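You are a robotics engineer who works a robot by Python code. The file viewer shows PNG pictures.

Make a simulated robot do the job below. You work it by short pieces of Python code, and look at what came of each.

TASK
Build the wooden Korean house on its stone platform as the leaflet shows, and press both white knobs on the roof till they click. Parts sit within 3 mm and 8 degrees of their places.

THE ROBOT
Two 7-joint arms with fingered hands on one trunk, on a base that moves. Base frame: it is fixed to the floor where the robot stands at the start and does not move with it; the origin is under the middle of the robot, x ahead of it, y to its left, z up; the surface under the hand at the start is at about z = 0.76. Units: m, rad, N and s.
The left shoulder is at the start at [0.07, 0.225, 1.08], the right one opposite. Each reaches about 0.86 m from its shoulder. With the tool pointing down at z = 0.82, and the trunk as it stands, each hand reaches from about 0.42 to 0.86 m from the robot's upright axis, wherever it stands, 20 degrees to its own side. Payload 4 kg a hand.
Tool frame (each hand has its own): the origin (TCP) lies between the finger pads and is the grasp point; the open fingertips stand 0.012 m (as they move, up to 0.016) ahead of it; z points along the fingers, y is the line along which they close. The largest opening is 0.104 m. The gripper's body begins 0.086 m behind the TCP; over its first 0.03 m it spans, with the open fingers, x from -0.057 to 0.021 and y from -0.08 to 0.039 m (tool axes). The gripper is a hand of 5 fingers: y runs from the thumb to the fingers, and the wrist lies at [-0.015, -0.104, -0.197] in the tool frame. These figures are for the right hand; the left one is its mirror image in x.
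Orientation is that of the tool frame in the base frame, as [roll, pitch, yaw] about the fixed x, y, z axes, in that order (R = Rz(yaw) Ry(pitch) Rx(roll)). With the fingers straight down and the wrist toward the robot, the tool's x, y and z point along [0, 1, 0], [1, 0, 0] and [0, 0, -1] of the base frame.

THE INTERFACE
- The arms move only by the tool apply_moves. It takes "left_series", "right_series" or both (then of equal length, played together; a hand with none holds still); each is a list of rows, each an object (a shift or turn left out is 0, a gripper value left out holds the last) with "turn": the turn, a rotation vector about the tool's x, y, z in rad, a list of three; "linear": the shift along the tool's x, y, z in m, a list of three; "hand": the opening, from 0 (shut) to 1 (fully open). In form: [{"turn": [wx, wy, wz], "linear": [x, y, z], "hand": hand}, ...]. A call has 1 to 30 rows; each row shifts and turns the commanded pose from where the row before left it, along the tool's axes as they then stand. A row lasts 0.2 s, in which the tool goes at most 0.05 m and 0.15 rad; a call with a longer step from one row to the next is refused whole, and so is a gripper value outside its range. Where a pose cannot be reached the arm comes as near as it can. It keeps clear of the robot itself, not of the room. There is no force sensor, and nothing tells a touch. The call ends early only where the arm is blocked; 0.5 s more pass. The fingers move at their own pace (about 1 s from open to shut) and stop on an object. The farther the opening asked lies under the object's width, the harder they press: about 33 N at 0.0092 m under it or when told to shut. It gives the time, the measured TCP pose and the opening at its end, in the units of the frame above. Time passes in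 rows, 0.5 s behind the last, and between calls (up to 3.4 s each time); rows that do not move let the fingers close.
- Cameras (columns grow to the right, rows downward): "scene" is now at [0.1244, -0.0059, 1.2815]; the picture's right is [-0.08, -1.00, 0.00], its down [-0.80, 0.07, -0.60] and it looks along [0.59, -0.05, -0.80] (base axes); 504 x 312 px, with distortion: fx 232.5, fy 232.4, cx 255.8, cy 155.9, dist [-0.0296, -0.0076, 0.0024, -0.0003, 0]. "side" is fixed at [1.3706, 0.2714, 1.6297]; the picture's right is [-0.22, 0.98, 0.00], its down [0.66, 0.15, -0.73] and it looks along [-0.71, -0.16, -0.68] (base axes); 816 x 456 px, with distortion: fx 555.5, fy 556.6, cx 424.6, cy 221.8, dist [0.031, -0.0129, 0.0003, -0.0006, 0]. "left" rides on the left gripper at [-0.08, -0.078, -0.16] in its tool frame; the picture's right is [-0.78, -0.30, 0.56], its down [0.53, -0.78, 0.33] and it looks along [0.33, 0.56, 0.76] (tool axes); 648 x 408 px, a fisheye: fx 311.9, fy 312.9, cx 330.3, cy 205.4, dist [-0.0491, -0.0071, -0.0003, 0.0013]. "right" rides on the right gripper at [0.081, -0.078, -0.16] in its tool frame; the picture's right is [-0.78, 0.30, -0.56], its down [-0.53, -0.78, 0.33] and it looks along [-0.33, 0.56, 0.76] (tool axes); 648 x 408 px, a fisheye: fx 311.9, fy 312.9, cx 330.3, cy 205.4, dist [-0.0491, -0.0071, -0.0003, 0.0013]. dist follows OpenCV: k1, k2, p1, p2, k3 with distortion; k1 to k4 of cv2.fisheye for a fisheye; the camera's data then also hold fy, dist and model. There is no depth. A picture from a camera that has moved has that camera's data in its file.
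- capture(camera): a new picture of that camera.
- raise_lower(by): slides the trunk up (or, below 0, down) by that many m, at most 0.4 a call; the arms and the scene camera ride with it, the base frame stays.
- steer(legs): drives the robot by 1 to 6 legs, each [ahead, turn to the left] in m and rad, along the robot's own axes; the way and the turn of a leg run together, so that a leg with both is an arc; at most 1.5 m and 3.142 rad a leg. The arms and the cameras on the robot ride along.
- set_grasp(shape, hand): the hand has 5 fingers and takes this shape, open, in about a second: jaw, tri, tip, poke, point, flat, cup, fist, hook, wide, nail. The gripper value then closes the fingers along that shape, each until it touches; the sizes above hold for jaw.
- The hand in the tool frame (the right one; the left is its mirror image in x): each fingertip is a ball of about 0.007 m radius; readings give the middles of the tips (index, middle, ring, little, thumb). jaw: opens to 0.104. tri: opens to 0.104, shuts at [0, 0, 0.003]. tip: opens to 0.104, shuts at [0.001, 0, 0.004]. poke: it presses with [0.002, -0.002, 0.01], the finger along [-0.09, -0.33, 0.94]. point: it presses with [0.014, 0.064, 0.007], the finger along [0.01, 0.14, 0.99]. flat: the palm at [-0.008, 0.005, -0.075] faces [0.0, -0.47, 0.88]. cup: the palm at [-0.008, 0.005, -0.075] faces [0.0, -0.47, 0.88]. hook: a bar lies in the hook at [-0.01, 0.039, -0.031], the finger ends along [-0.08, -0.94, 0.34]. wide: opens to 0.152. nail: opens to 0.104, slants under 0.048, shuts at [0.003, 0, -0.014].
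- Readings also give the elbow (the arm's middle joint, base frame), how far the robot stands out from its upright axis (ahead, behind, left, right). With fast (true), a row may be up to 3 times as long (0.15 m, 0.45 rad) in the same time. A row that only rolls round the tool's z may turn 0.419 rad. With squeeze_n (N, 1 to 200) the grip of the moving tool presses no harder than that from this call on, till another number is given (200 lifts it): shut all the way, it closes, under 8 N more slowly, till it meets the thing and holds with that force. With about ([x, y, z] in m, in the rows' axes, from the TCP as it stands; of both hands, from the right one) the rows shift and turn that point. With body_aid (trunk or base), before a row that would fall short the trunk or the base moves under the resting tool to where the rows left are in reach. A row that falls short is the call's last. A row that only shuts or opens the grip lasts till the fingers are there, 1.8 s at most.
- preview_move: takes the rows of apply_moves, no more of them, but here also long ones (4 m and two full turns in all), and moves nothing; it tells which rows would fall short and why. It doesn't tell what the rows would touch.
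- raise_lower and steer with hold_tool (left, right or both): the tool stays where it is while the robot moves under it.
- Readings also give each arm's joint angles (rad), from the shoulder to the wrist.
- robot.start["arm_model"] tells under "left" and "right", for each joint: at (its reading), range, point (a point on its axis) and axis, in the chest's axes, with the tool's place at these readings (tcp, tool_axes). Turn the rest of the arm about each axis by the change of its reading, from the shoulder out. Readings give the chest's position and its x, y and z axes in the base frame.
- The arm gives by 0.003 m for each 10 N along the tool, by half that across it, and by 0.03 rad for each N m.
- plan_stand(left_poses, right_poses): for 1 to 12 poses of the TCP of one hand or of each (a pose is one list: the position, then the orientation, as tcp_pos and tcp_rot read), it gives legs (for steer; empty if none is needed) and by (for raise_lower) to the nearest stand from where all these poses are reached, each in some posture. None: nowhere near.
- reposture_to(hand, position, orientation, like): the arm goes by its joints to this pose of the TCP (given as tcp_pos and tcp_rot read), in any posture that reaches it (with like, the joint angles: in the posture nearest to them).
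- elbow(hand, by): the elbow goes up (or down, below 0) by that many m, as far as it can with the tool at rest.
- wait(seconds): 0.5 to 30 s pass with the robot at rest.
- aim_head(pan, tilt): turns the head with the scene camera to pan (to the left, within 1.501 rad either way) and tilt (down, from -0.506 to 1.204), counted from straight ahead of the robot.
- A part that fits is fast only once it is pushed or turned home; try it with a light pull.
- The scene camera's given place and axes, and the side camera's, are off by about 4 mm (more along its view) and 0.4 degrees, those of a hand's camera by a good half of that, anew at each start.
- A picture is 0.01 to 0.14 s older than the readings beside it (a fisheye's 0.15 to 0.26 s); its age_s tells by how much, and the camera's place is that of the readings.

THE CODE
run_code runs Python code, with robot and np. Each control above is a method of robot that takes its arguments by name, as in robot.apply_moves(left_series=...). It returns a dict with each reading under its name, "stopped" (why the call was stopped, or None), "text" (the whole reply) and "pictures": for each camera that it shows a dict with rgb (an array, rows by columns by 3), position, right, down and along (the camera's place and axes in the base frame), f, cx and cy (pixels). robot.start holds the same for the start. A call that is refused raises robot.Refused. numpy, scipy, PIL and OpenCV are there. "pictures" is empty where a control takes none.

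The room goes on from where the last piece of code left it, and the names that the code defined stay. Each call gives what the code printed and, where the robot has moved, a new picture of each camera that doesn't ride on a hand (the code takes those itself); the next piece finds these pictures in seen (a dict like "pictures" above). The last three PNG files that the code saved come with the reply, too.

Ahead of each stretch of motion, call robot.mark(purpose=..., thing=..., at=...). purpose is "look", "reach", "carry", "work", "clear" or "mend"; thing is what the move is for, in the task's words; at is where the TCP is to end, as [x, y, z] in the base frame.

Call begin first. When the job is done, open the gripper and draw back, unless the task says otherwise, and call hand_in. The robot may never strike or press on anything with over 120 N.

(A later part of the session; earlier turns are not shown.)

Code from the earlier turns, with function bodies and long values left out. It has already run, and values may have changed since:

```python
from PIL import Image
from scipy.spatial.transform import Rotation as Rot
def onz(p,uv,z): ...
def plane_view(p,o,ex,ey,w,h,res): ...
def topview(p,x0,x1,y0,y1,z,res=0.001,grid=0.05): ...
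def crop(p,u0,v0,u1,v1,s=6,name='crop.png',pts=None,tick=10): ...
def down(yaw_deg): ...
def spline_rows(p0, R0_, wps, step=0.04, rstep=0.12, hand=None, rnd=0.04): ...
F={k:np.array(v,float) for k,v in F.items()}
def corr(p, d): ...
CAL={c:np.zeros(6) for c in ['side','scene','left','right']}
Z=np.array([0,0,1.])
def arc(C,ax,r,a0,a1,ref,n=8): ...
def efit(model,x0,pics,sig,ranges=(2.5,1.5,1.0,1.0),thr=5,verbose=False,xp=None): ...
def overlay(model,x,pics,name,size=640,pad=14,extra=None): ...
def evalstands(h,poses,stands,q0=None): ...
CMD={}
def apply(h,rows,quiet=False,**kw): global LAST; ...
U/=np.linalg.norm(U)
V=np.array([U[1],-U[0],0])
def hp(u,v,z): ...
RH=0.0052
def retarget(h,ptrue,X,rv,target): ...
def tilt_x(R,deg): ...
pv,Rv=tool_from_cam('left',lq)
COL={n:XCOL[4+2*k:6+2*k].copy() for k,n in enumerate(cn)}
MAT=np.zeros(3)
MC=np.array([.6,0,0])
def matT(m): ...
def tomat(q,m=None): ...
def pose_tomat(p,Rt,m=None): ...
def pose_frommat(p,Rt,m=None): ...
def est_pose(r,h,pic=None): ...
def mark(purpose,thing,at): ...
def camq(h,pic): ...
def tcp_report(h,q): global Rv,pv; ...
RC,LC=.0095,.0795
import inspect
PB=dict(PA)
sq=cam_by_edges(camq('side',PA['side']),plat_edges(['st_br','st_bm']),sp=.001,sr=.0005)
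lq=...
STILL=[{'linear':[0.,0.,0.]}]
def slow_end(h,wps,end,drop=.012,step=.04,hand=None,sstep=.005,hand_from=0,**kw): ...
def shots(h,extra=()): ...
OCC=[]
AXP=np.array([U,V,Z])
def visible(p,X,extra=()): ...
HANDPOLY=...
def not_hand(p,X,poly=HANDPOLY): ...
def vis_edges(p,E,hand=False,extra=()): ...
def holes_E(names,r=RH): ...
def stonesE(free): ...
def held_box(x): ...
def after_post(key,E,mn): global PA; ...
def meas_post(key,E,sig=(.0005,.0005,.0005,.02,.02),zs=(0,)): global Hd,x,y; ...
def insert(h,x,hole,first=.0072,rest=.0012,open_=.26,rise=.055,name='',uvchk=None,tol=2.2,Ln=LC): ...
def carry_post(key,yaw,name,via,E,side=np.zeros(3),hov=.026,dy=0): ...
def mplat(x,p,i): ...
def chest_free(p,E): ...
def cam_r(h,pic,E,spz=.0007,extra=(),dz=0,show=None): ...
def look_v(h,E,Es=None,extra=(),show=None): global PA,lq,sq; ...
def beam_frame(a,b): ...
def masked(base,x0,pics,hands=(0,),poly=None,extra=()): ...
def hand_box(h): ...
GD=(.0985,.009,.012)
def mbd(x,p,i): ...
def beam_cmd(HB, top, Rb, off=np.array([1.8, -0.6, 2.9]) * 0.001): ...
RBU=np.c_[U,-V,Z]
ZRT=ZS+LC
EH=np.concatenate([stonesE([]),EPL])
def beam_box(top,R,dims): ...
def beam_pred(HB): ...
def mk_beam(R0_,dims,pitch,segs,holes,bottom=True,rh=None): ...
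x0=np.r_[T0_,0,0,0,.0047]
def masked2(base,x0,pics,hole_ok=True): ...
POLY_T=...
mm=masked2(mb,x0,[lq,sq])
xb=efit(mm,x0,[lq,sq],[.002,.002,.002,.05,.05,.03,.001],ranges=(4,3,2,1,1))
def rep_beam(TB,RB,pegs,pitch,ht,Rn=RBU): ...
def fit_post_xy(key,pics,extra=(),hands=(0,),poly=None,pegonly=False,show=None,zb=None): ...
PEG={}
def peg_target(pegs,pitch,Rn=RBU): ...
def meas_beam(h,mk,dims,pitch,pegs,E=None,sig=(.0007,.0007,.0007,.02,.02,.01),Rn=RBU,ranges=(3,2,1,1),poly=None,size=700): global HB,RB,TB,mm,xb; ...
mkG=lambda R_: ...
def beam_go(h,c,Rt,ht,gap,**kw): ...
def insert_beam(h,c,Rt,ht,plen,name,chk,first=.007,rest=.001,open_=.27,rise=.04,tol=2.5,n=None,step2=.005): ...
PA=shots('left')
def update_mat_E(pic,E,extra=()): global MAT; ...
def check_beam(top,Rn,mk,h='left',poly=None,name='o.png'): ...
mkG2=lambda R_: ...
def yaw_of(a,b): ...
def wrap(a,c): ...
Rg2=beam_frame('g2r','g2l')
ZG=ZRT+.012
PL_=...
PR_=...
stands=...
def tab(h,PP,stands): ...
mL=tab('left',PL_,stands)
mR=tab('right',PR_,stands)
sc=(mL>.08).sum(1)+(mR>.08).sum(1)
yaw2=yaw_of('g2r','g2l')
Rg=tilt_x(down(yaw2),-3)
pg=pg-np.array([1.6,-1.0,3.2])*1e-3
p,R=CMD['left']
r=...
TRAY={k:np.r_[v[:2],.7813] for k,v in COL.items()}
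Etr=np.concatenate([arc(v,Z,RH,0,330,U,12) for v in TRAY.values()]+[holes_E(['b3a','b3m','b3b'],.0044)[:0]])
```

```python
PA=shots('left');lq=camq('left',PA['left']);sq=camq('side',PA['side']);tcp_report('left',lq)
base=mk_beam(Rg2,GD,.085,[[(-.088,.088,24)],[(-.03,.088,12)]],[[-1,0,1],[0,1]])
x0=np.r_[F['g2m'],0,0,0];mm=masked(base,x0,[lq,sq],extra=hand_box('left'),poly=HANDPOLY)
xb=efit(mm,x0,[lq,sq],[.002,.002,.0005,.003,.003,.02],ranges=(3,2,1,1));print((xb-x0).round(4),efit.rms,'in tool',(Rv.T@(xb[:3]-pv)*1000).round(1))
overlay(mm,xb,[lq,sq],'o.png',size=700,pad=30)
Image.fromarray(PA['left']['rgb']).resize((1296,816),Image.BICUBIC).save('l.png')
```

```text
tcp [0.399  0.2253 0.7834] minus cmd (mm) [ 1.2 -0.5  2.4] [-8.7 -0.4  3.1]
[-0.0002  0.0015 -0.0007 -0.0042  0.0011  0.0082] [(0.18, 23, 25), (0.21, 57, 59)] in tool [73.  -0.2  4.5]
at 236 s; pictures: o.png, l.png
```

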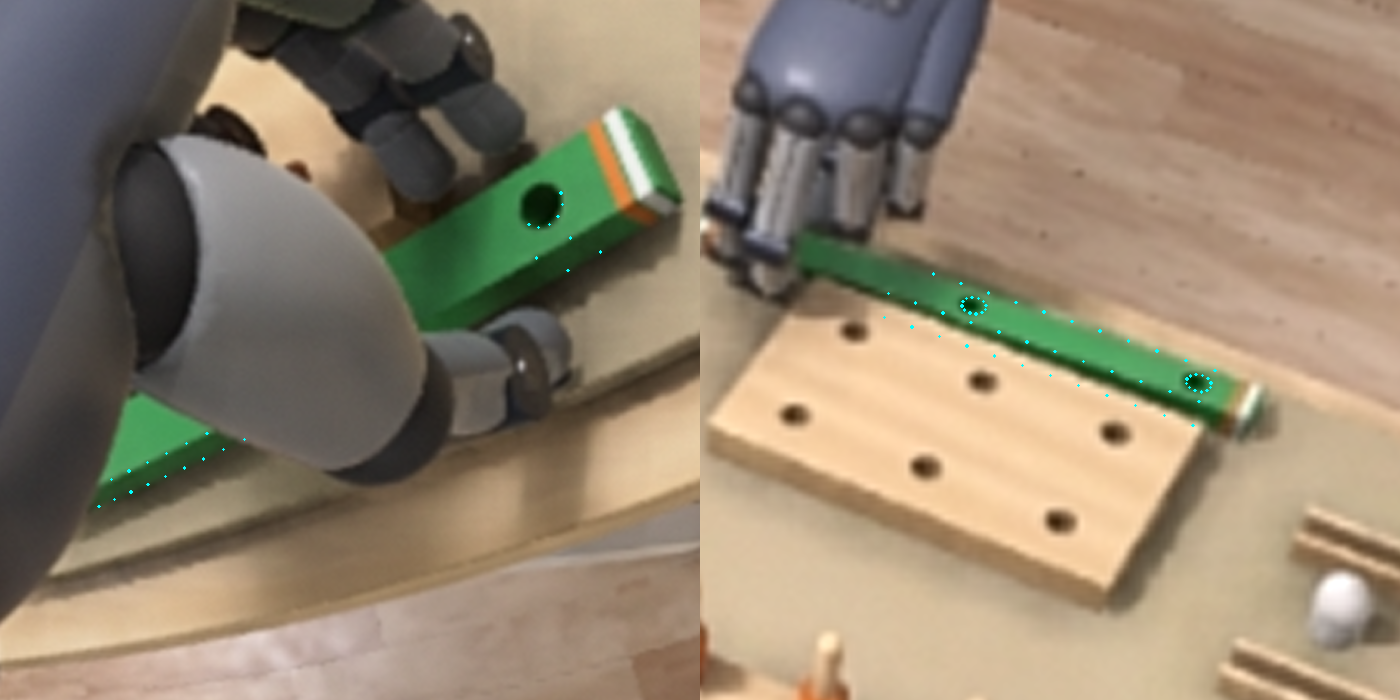

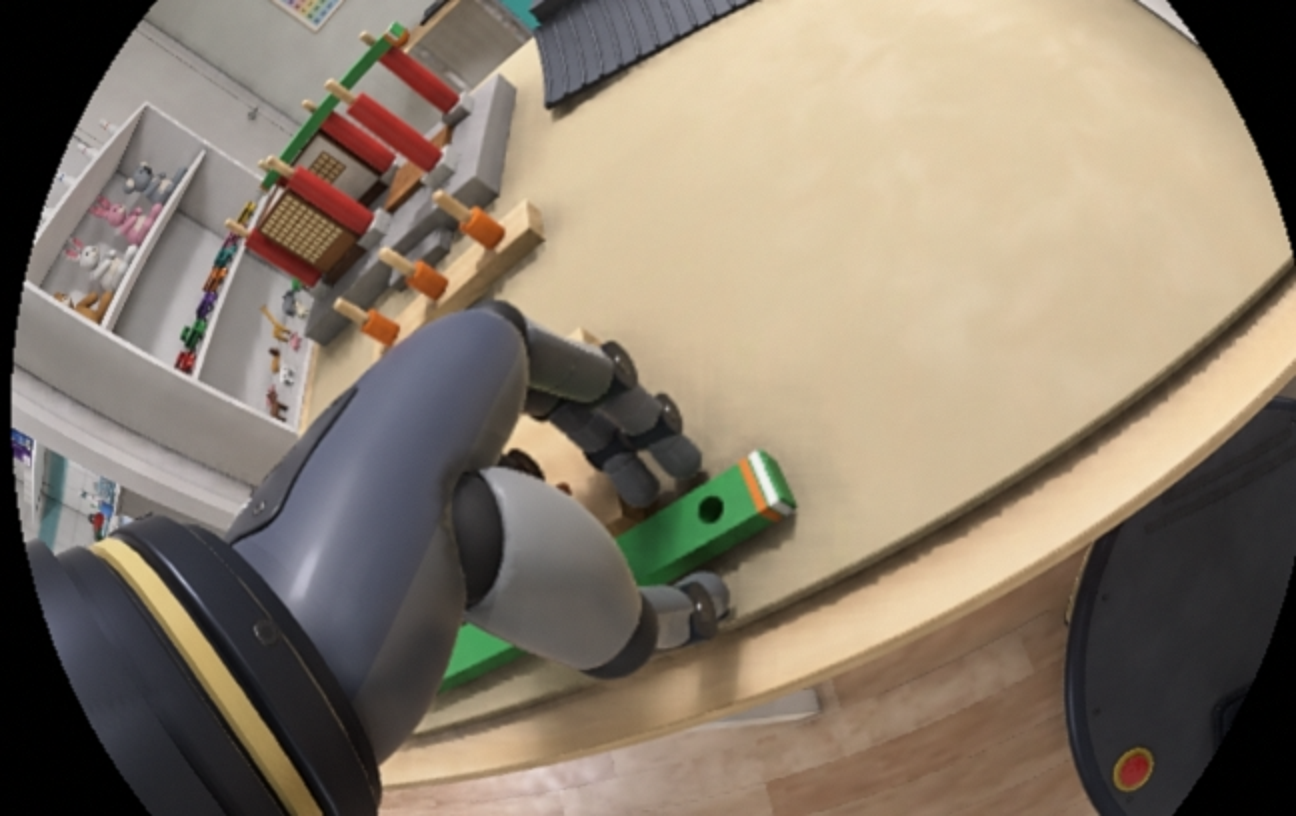

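```python
r=apply('left',[{'linear':[0,0,.0006],'hand':0.},{'hand':0.}],squeeze_n=22);print(r['left_fingertips'])
pe_,Re_=est_pose(r,'left');t=np.array(r['left_fingertips']);yc=((t[0,1]+t[1,1])/2+t[4,1])/2
assert (t[0,1]+t[1,1])/2-t[4,1]>.022
HB=(np.array([.073,yc,pe_[2]-.779]),Re_.T@Rg2);print(HB[0])
p,R=CMD['left']
mark('carry','green beam, front row',beam_cmd(HB,hp(0,-.0425,ZRT+.012),RBU)[0])
r=apply('left',spline_rows(p,R,[(p+Z*.012,R)],step=.006,rnd=0)+spline_rows(p+Z*.012,R,[(p+Z*.055+[.01,0,0],R)],step=.016,rnd=0)+STILL);print(r['left_fingertips'])
PA=shots('left');lq=camq('left',PA['left']);sq=camq('side',PA['side']);tcp_report('left',lq)
T0,R0b=beam_pred(HB)
mkGe=lambda R_: mk_beam(R_,GD,.085,[[(-.088,-.06,6),(-.02,.03,8)],[(-.04,.086,14)]],[[-1],[0,1]])
base=mkGe(R0b);x0=np.r_[T0,0,0,0];mm=masked(base,x0,[lq,sq],poly=POLY_T)
overlay(mm,x0,[lq,sq],'o.png',size=700,pad=30)
```

```text
t 237.8 cmd [0.3978 0.2258 0.7804] dev(mm) [ 2.8 -1.8  3.1] rot(mrad) [-10.   2.   2.] open 0.0106 stopped None q [-1.09, -0.01, 0.53, 2.1, 0.91, -0.48, -0.55]
[[-0.0089, 0.0128, 0.0035], [0.0086, 0.0124, 0.0038], [0.0242, -0.0069, -0.0597], [0.036, -0.0078, -0.0665], [0.0001, -0.0145, 0.0028]]
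[ 0.073      -0.00095     0.00451535]
t 239.8 cmd [0.4078 0.2258 0.8354] dev(mm) [ 1.2 -2.3  3. ] rot(mrad) [-10.   2.   2.] open 0.0098 stopped None q [-1.14, -0.02, 0.62, 2.28, 0.87, -0.61, -0.44]
[[-0.0085, 0.0127, 0.0039], [0.0083, 0.0134, 0.0043], [0.025, -0.005, -0.0653], [0.0372, -0.0053, -0.0703], [0.0001, -0.0145, 0.0028]]
tcp [0.409  0.2229 0.838 ] minus cmd (mm) [ 1.2 -2.9  2.6] [-8.5  2.2  3.3]
at 240 s; pictures: scene, side, o.png
```

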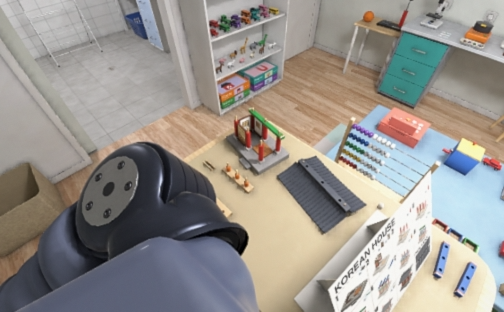

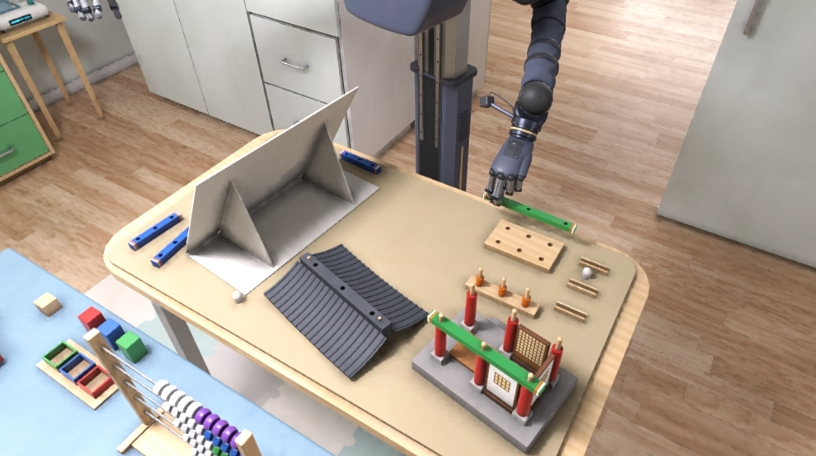

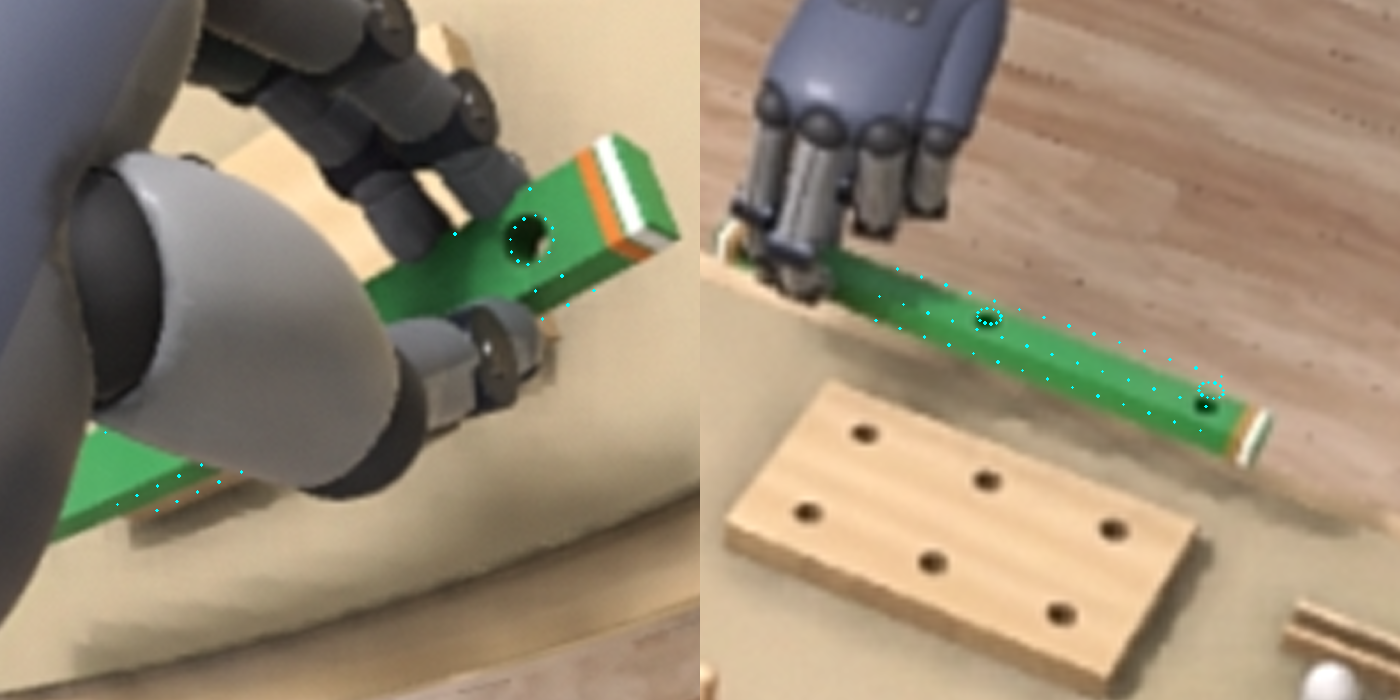

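```python
def fit_beam(mk,HB,pics,s0=0,sig=(.001,.001,.001,.04,.04,.03),pitches=(0,),yaws=(0,),poly=POLY_T,ranges=(3,2,1,1),h='left',name='o.png',size=700):
    T0,R0b=beam_pred(HB);base0=mk(R0b);G0=T0+R0b[:,0]*s0
    def base(x,p,i):
        R=Rot.from_rotvec(x[3:6]).as_matrix()@R0b;return base0(np.r_[x[:3]-R[:,0]*s0,x[3:6]],p,i)
    x0=np.r_[G0,0,0,0];ms=[]
    for i,p in enumerate(pics):
        E_=base(x0,p,i);ok=visible(p,E_[:,:3])
        if i==0 and poly is not None: ok&=not_hand(p,E_[:,:3],poly)
        ms.append(ok)
    m=lambda x,p,i: base(x,p,i)[ms[i]];best=None
    for a in pitches:
      for b in yaws:
        x=efit(m,x0+np.r_[0,0,0,R0b[:,1]*a+Z*b],pics,sig,ranges=ranges,xp=x0);sc_=sum((q[0] if q[0] is not None else 1)+2*(1-q[1]/max(q[2],1)) for q in efit.rms)
        if best is None or sc_<best[0]: best=(sc_,x,efit.rms,efit.sd)
    x=best[1];print('beam fit',((x-x0)[:3]*1000).round(1),np.degrees(R0b.T@x[3:]).round(2),best[2],'sd',(best[3]*1000).round(1))
    if name: overlay(m,x,pics,name,size=size,pad=25)
    RB=Rot.from_rotvec(x[3:6]).as_matrix()@R0b;return x[:3]-RB[:,0]*s0,RB
mkGe=lambda R_: mk_beam(R_,GD,.085,[[(-.088,-.06,6),(-.02,.04,9)],[(-.04,.086,14)]],[[-1],[0,1]])
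TB,RB=fit_beam(mkGe,HB,[lq,sq],s0=-.073,sig=(.0015,.0015,.001,.05,.06,.03),pitches=(.02,.045,.07),name='o0.png')
HB=(Rv.T@(TB-pv),Rv.T@RB)
p,R=CMD['left']
pe,Re=beam_cmd(HB,hp(0,-.0437,ZRT+.028+.012+.018),RBU)
r=slow_end('left',[(p+np.array([.08,0,.075]),R),(pe+np.array([-.09,.03,.02]),Re),(pe+np.array([-.02,.005,.018]),Re)],(pe,Re),drop=.012)
print(r['left_fingertips'])
def meas_beam(h,mk,dims,pitch,pegs,E=None,s0=0,Rn=RBU,poly=POLY_T,**kw):
    global TB,RB,HB
    pg_,Rg_=est_pose(LAST,h)
    look_v(h,EH if E is None else E,extra=beam_box(pg_+Rg_@HB[0],Rg_@HB[1],dims))
    TB,RB=fit_beam(mk,HB,[lq,sq],s0=s0,poly=poly,**kw);HB=(Rv.T@(TB-pv),Rv.T@RB)
    rep_beam(TB,RB,pegs,pitch,dims[2],Rn)
pegsF=[F[k]+Z*(LC+.028) for k in('st_fr','st_fm','st_fl')]
meas_beam('left',mkGe,GD,.085,pegsF,s0=-.073,sig=(.0008,.0008,.0008,.03,.03,.015),pitches=(0,.015))
Image.fromarray(PA['left']['rgb']).resize((1296,816),Image.BICUBIC).save('l.png')
```

```text
beam fit [-0.4  0.2  1.4] [-1.9   3.54  0.08] [(0.2, 25, 31), (0.11, 64, 66)] sd [ 0.1  0.1  0.2  3.8 10.4  1.4]
t 242.8 cmd [0.7448 0.224  0.9454] dev(mm) [ 1.8 -0.5  3.3] rot(mrad) [-5.  1.  5.] open 0.0098 stopped None q [-0.36, 0.97, 0.48, 1.73, 1.05, -1.02, -0.11]
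[[-0.0105, 0.012, 0.0039], [0.0068, 0.0131, 0.0043], [0.0243, -0.0033, -0.0662], [0.0371, -0.0053, -0.0708], [-0.0015, -0.0141, 0.0025]]
left tcp shift [ 0.5 -0.4  0.8] turn [ 0.4 -0.6 -0.4] [(0.11, 68, 74)]
side cam shift [-0.2 -0.  -0.2] turn [ 0.  -0.1  0.1] [(0.1, 95, 107)]
tcp [0.7471 0.2231 0.9495] minus cmd (mm) [ 2.3 -0.9  4.1] [-4.7  2.9  2.4]
beam fit [-0.1 -0.8 -0.1] [ 0.4   1.23 -0.16] [(0.24, 26, 32), (0.25, 62, 66)] sd [0.1 0.1 0.2 5.6 9.  1.3]
hole -1 off U,V (mm) -1.14 -0.37 above peg top 19.5
hole 0 off U,V (mm) -1.14 -0.35 above peg top 17.1
hole 1 off U,V (mm) -1.13 -0.3 above peg top 14.8
roll,pitch,yaw deg [ 0.42  1.55 -0.02]
at 243 s; pictures: scene, side, o0.png, o.png, l.png
```

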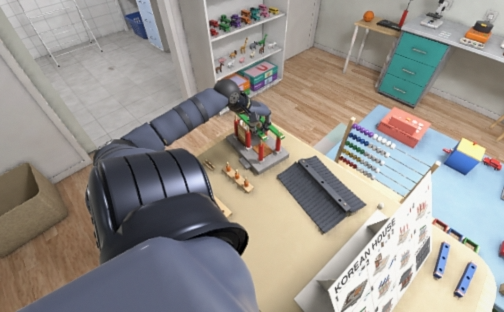

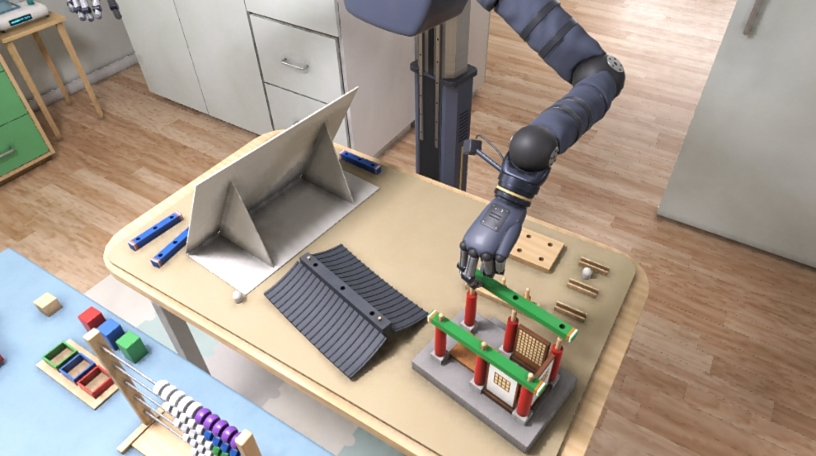

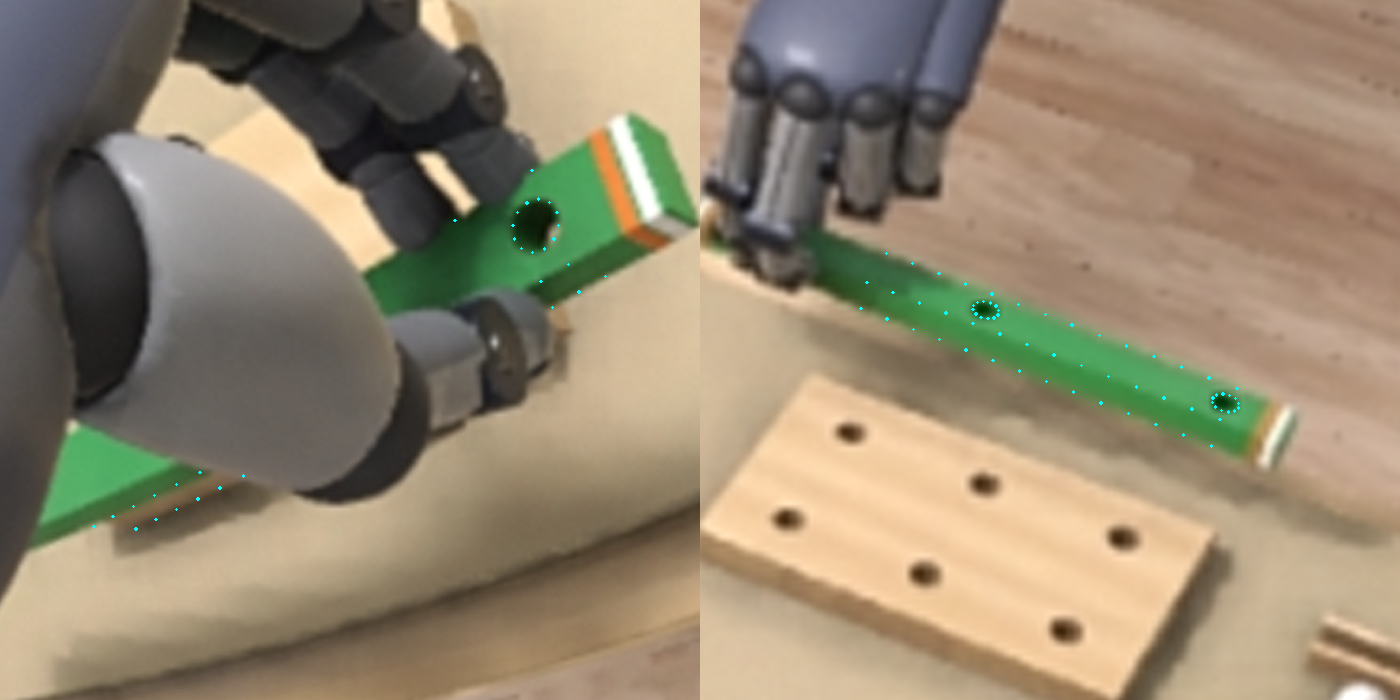

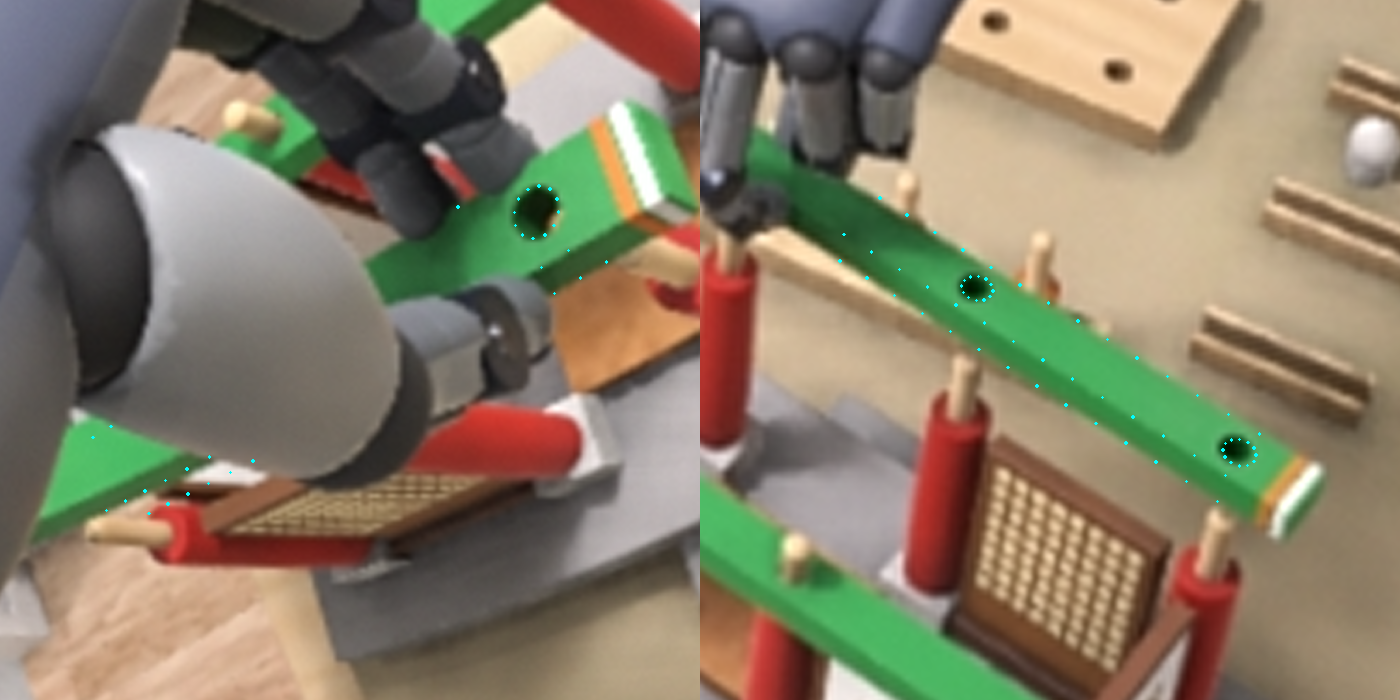

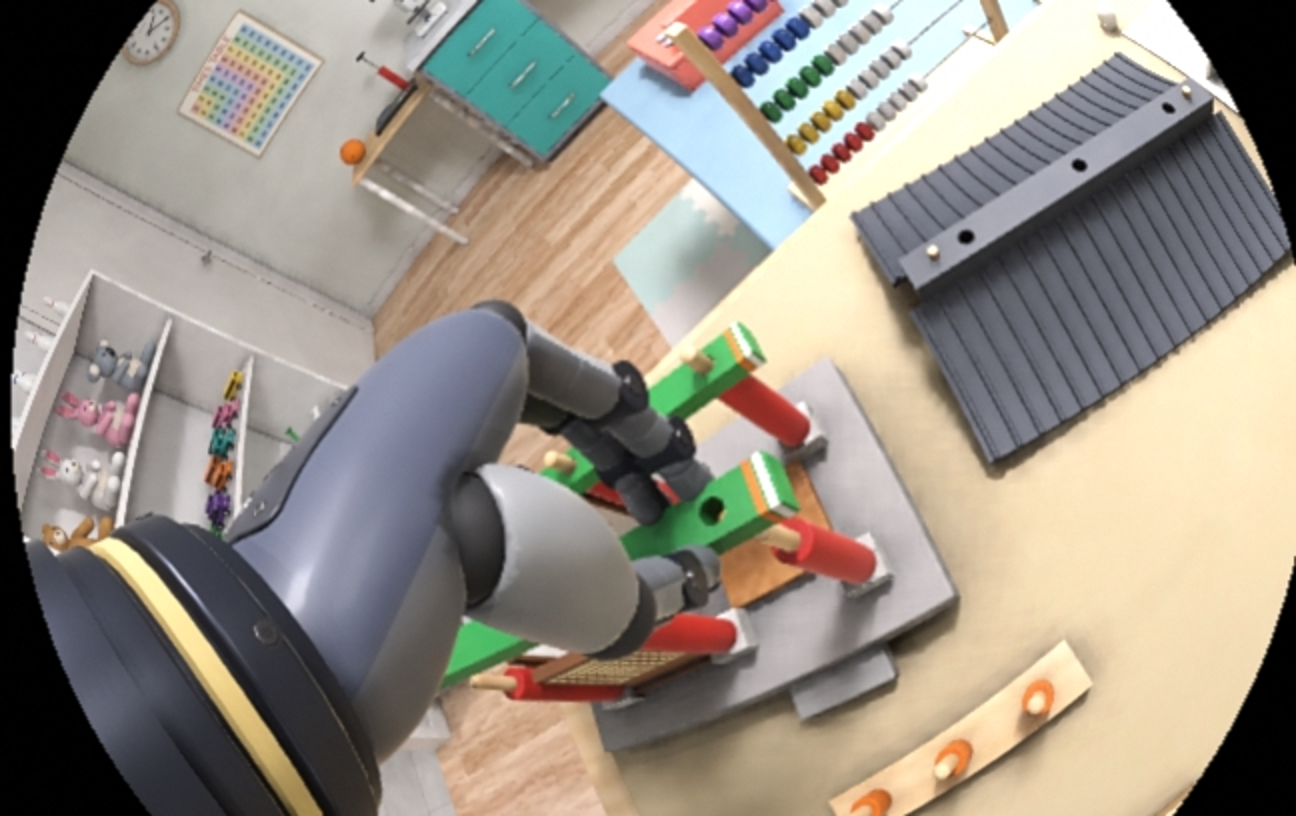

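```python
mkGe=lambda R_: mk_beam(R_,GD,.085,[[(-.088,-.045,8),(.015,.085,14)],[(-.04,.086,14)]],[[-1],[0,1]])
POLY_T=np.array([(0,265),(110,255),(170,190),(235,146),(265,152),(322,182),(347,213),(355,238),(345,249),(332,252),(322,264),(308,268),(316,281),(335,276),(350,273),(359,283),(356,298),(322,325),(300,329),(268,320),(235,309),(222,340),(185,385),(180,408),(0,408)],np.float32)
TB,RB=fit_beam(mkGe,HB,[lq,sq],s0=-.073,sig=(.0008,.0008,.0008,.03,.03,.015),pitches=(0,.015,-.015),size=800);HB=(Rv.T@(TB-pv),Rv.T@RB)
for k in ('st_fr','st_fm','st_fl'): PEG[k]=fit_post_xy(k,[lq,sq],extra=beam_box(TB,RB,GD),show='p_%s.png'%k if k!='st_fr' else None)
pegsF=[PEG[k] for k in('st_fr','st_fm','st_fl')]
rep_beam(TB,RB,pegsF,.085,.012)
```

```text
beam fit [-0.1 -0.  -0. ] [0.67 0.18 0.12] [(0.37, 39, 48), (0.24, 62, 66)] sd [0.1 0.1 0.2 5.  8.7 1.1]
st_fr off U,V -0.07 -0.36 peg r 4.1 [(0.2, 39, 43), (0.28, 34, 34)] [0.12 0.06 0.08]
st_fm off U,V 0.69 0.12 peg r 4.13 [(0.3, 17, 19), (0.3, 37, 38)] [0.15 0.09 0.14]
st_fl off U,V -0.34 0.64 peg r 3.89 [(0.18, 25, 26), (0.27, 33, 34)] [0.13 0.1  0.11]
hole -1 off U,V (mm) -1.18 -0.15 above peg top 19.4
hole 0 off U,V (mm) -1.95 -0.8 above peg top 16.9
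hole 1 off U,V (mm) -0.91 -1.45 above peg top 14.3
roll,pitch,yaw deg [1.09 1.73 0.09]
at 243 s; pictures: o.png, p_st_fm.png, p_st_fl.png
```

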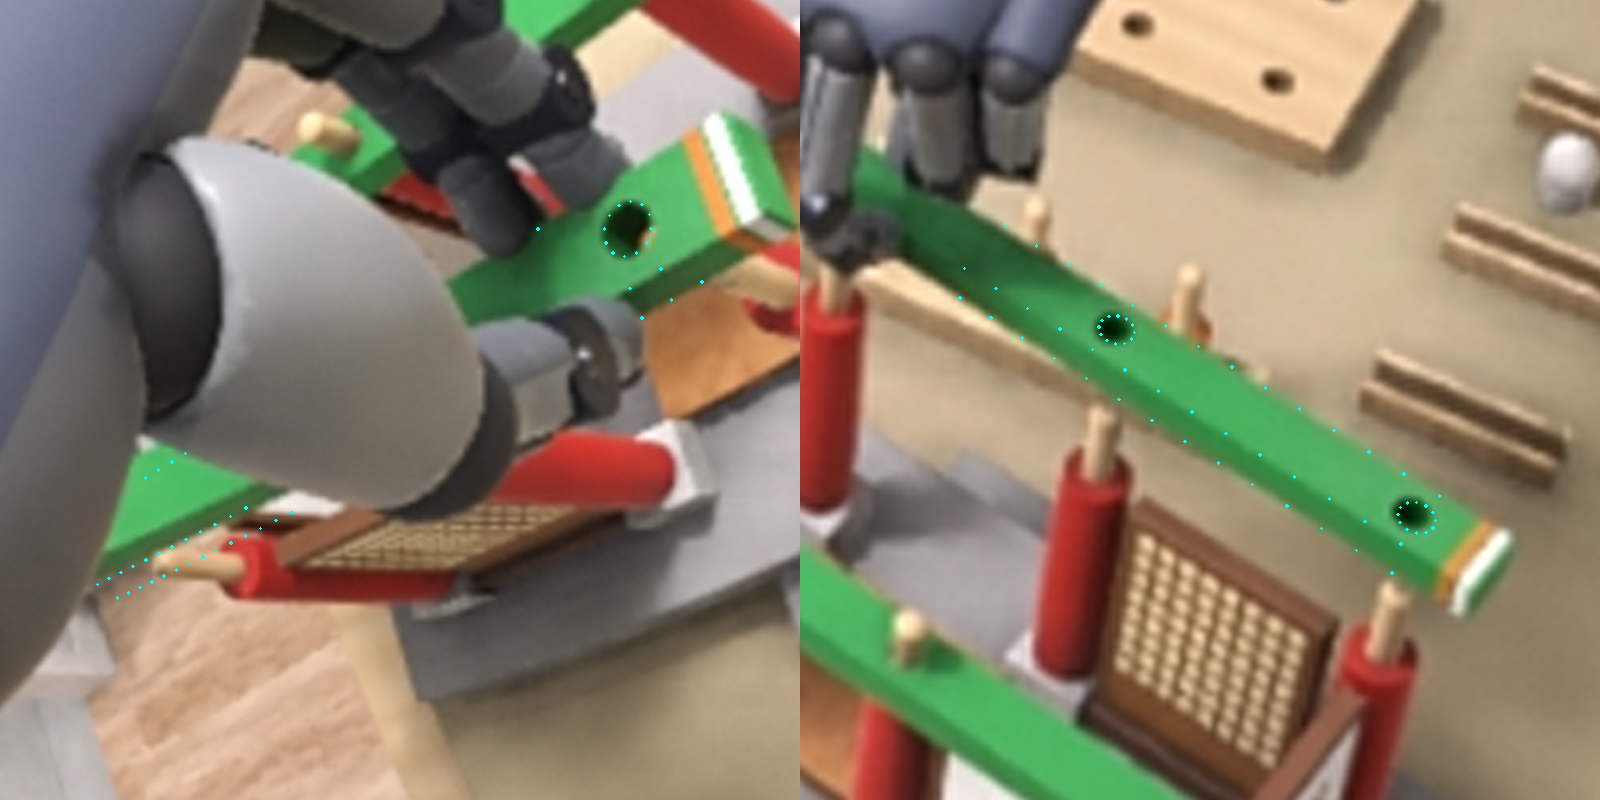

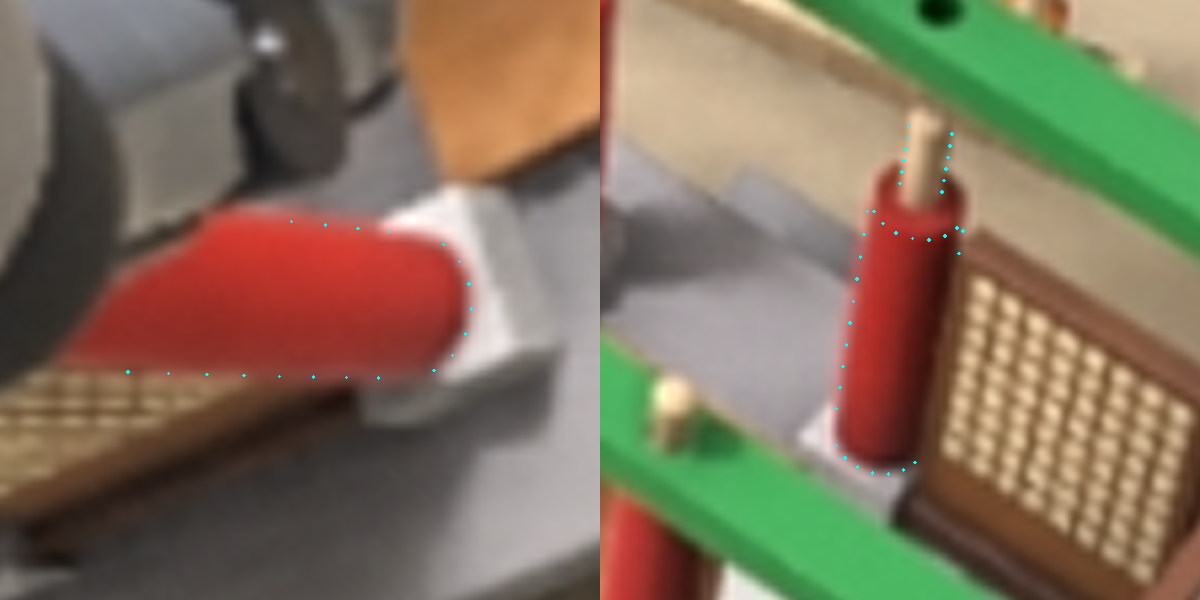

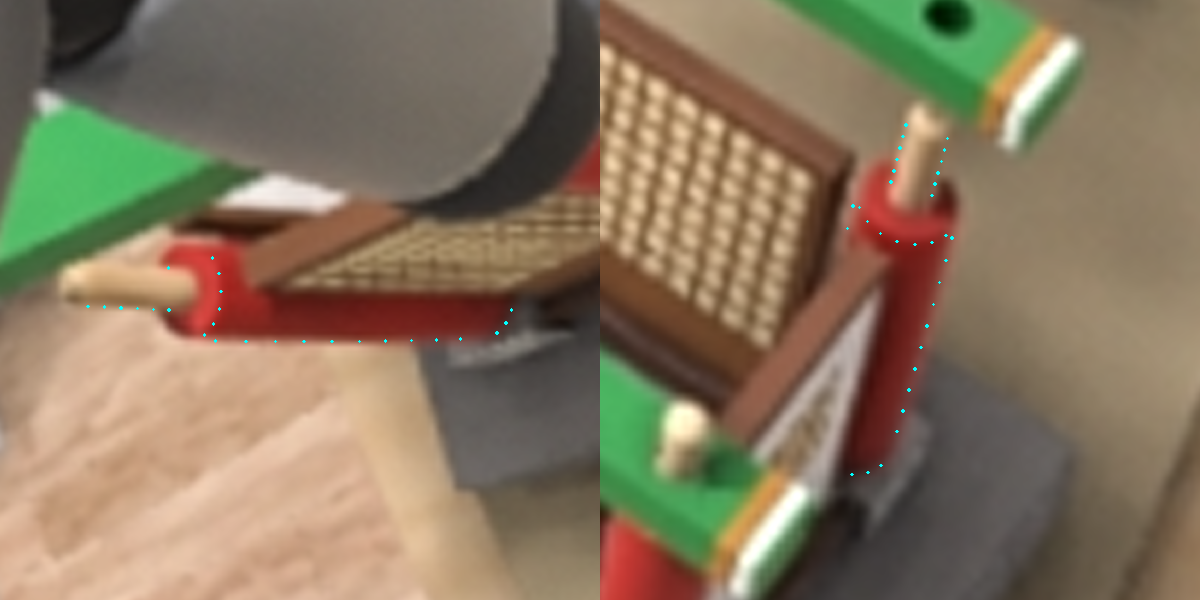

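```python
TB,RB=fit_beam(mkGe,HB,[lq,sq],s0=-.073,sig=(.0008,.0008,.0008,.03,.06,.06),pitches=(0,-.015,-.03,-.045),yaws=(0,-.015,-.03,-.045),size=800);HB=(Rv.T@(TB-pv),Rv.T@RB)
rep_beam(TB,RB,pegsF,.085,.012)
```

```text
beam fit [0.5 0.1 0.1] [-0.16 -2.23 -1.42] [(0.09, 40, 48), (0.19, 65, 66)] sd [0.1 0.1 0.2 4.2 6.9 0.9]
hole -1 off U,V (mm) -0.41 0.02 above peg top 19.0
hole 0 off U,V (mm) -1.17 1.53 above peg top 19.7
hole 1 off U,V (mm) -0.12 3.03 above peg top 20.4
roll,pitch,yaw deg [ 0.9  -0.48 -1.34]
at 243 s; pictures: o.png
```

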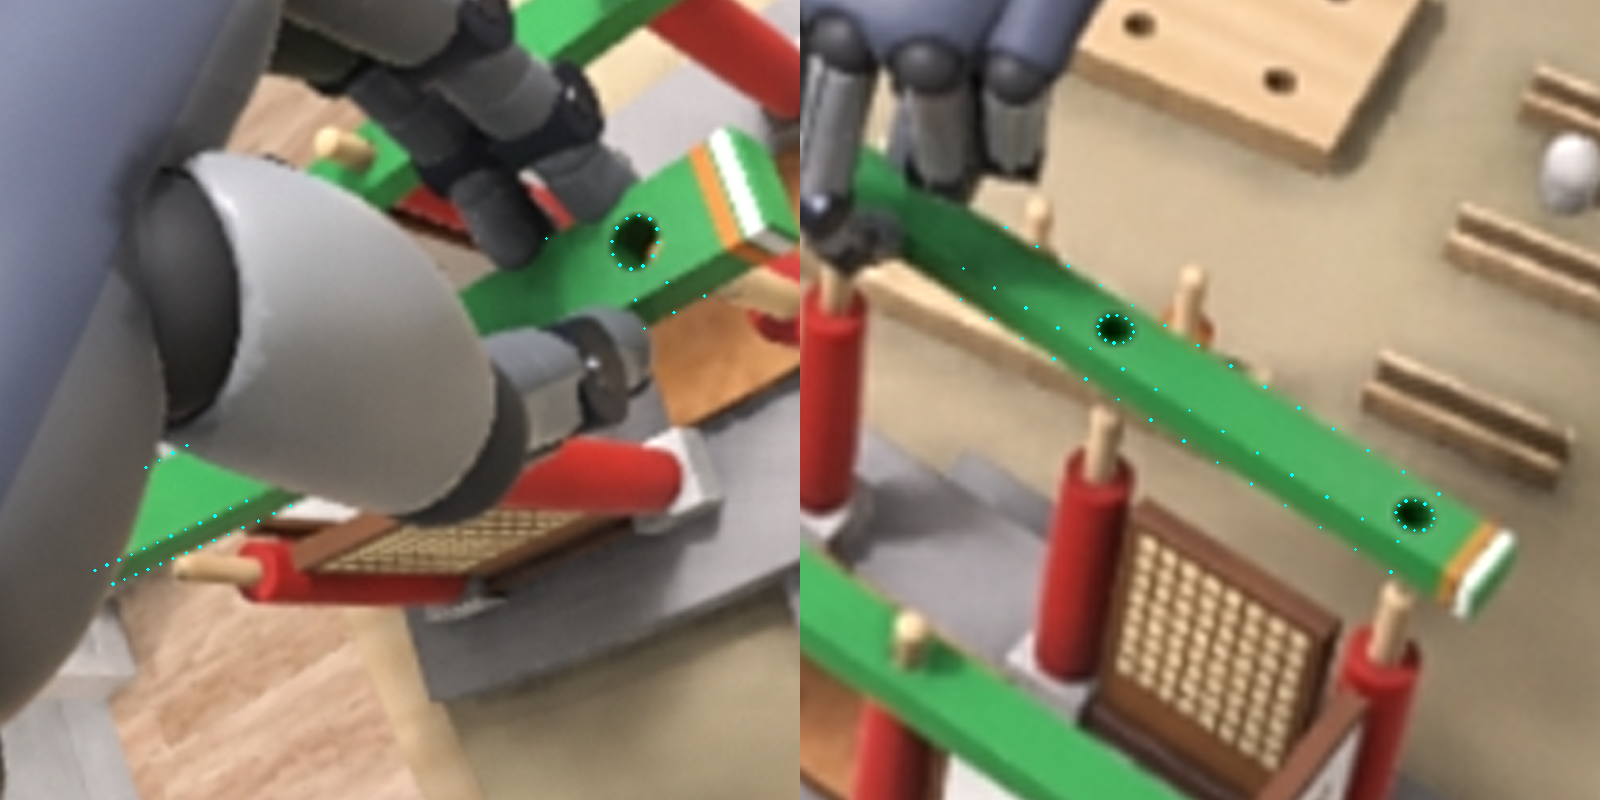

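```python
cF,RtF=peg_target(pegsF,.085)
beam_go('left',cF,RtF,.012,.0045)
meas_beam('left',mkGe,GD,.085,pegsF,s0=-.073,sig=(.0007,.0007,.0007,.02,.02,.02),pitches=(0,.01,-.01),yaws=(0,.01,-.01))
```

```text
t 243.8 cmd [0.7447 0.2249 0.9307] dev(mm) [ 1.9 -2.   2. ] rot(mrad) [-3. -3.  4.] open 0.0097 stopped None q [-0.36, 0.94, 0.46, 1.71, 1.02, -0.98, -0.11]
left tcp shift [1.7 0.1 2.2] turn [ 0.2 -1.5 -1.7] [(0.15, 66, 74)]
side cam shift [-0.2 -0.  -0.2] turn [ 0.  -0.1  0.1] [(0.1, 94, 107)]
tcp [0.7482 0.223  0.9349] minus cmd (mm) [ 3.5 -1.9  4.2] [-1.7 -3.4  3.1]
beam fit [-0.4 -0.2 -0.1] [-0.47 -0.15  1.51] [(0.1, 37, 39), (0.18, 64, 66)] sd [0.1 0.1 0.2 3.9 6.6 0.9]
hole -1 off U,V (mm) -0.4 1.8 above peg top 4.4
hole 0 off U,V (mm) -1.16 -0.5 above peg top 5.0
hole 1 off U,V (mm) -0.1 -2.81 above peg top 5.7
roll,pitch,yaw deg [-0.7  -0.47  1.22]
at 244 s; pictures: scene, side, o.png
```

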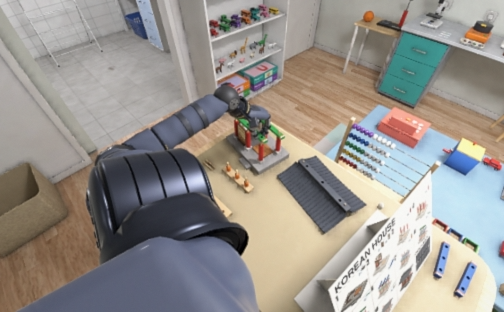

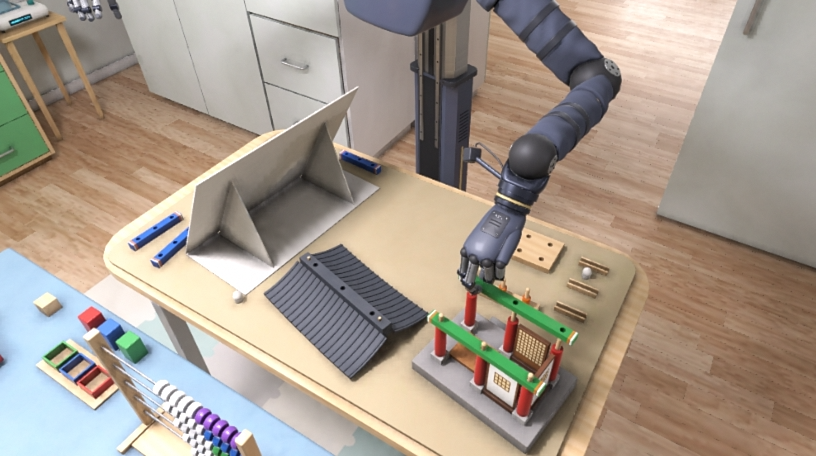

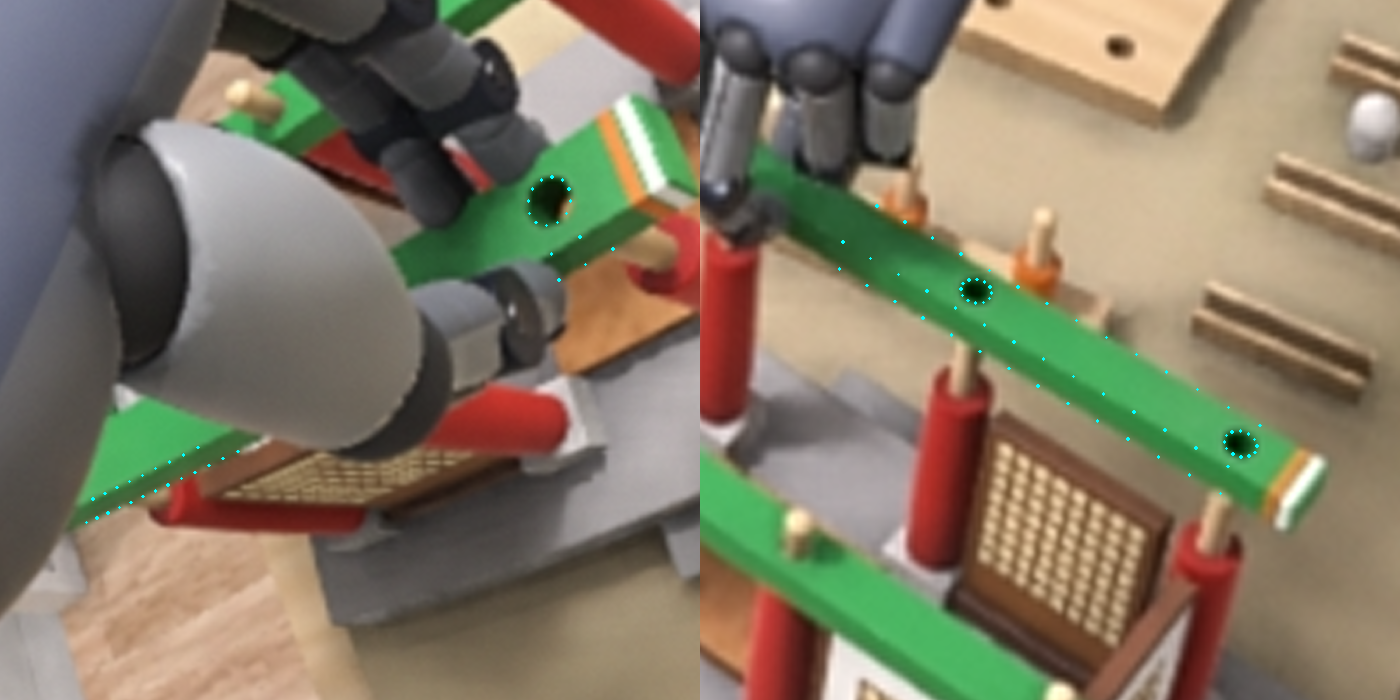

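```python
Rt2=RtF@Rot.from_euler('y',-1.8,degrees=True).as_matrix()
near=TB-RB[:,0]*.085-RB[:,2]*.012;tn=cF-RtF[:,0]*.085
p,R=CMD['left'];p1,R1=retarget('left',pv,near,Rot.from_matrix(RB@Rt2.T).as_rotvec(),tn+Z*.003)
r=apply('left',spline_rows(p,R,[(p1,R1)],step=.001,rstep=.01,rnd=0)+STILL)
meas_beam('left',mkGe,GD,.085,pegsF,s0=-.073,sig=(.0007,.0007,.0007,.02,.03,.03),pitches=(0,.015,-.015),yaws=(0,.015,-.015))
```

```text
t 244.9 cmd [0.7436 0.2256 0.9296] dev(mm) [1.3 0.1 1.6] rot(mrad) [-4.  4.  1.] open 0.0097 stopped None q [-0.37, 0.96, 0.45, 1.71, 1.03, -0.99, -0.14]
left tcp shift [ 1.3 -2.2  0. ] turn [-3.  -0.8  3.4] [(0.11, 70, 72)]
side cam shift [-0.2 -0.  -0.2] turn [ 0.  -0.1  0. ] [(0.1, 92, 107)]
tcp [0.7463 0.2235 0.9313] minus cmd (mm) [ 2.6 -2.1  1.7] [-7.   3.1  6.9]
beam fit [-0.4  0.1  0.8] [ 0.16 -0.2   0.13] [(0.12, 44, 44), (0.2, 65, 66)] sd [0.1 0.1 0.2 4.  6.7 1. ]
hole -1 off U,V (mm) -0.6 -1.07 above peg top 1.3
hole 0 off U,V (mm) -1.37 -1.59 above peg top 3.7
hole 1 off U,V (mm) -0.32 -2.12 above peg top 6.0
roll,pitch,yaw deg [ 0.35 -1.56  0.03]
at 245 s; pictures: scene, side, o.png
```

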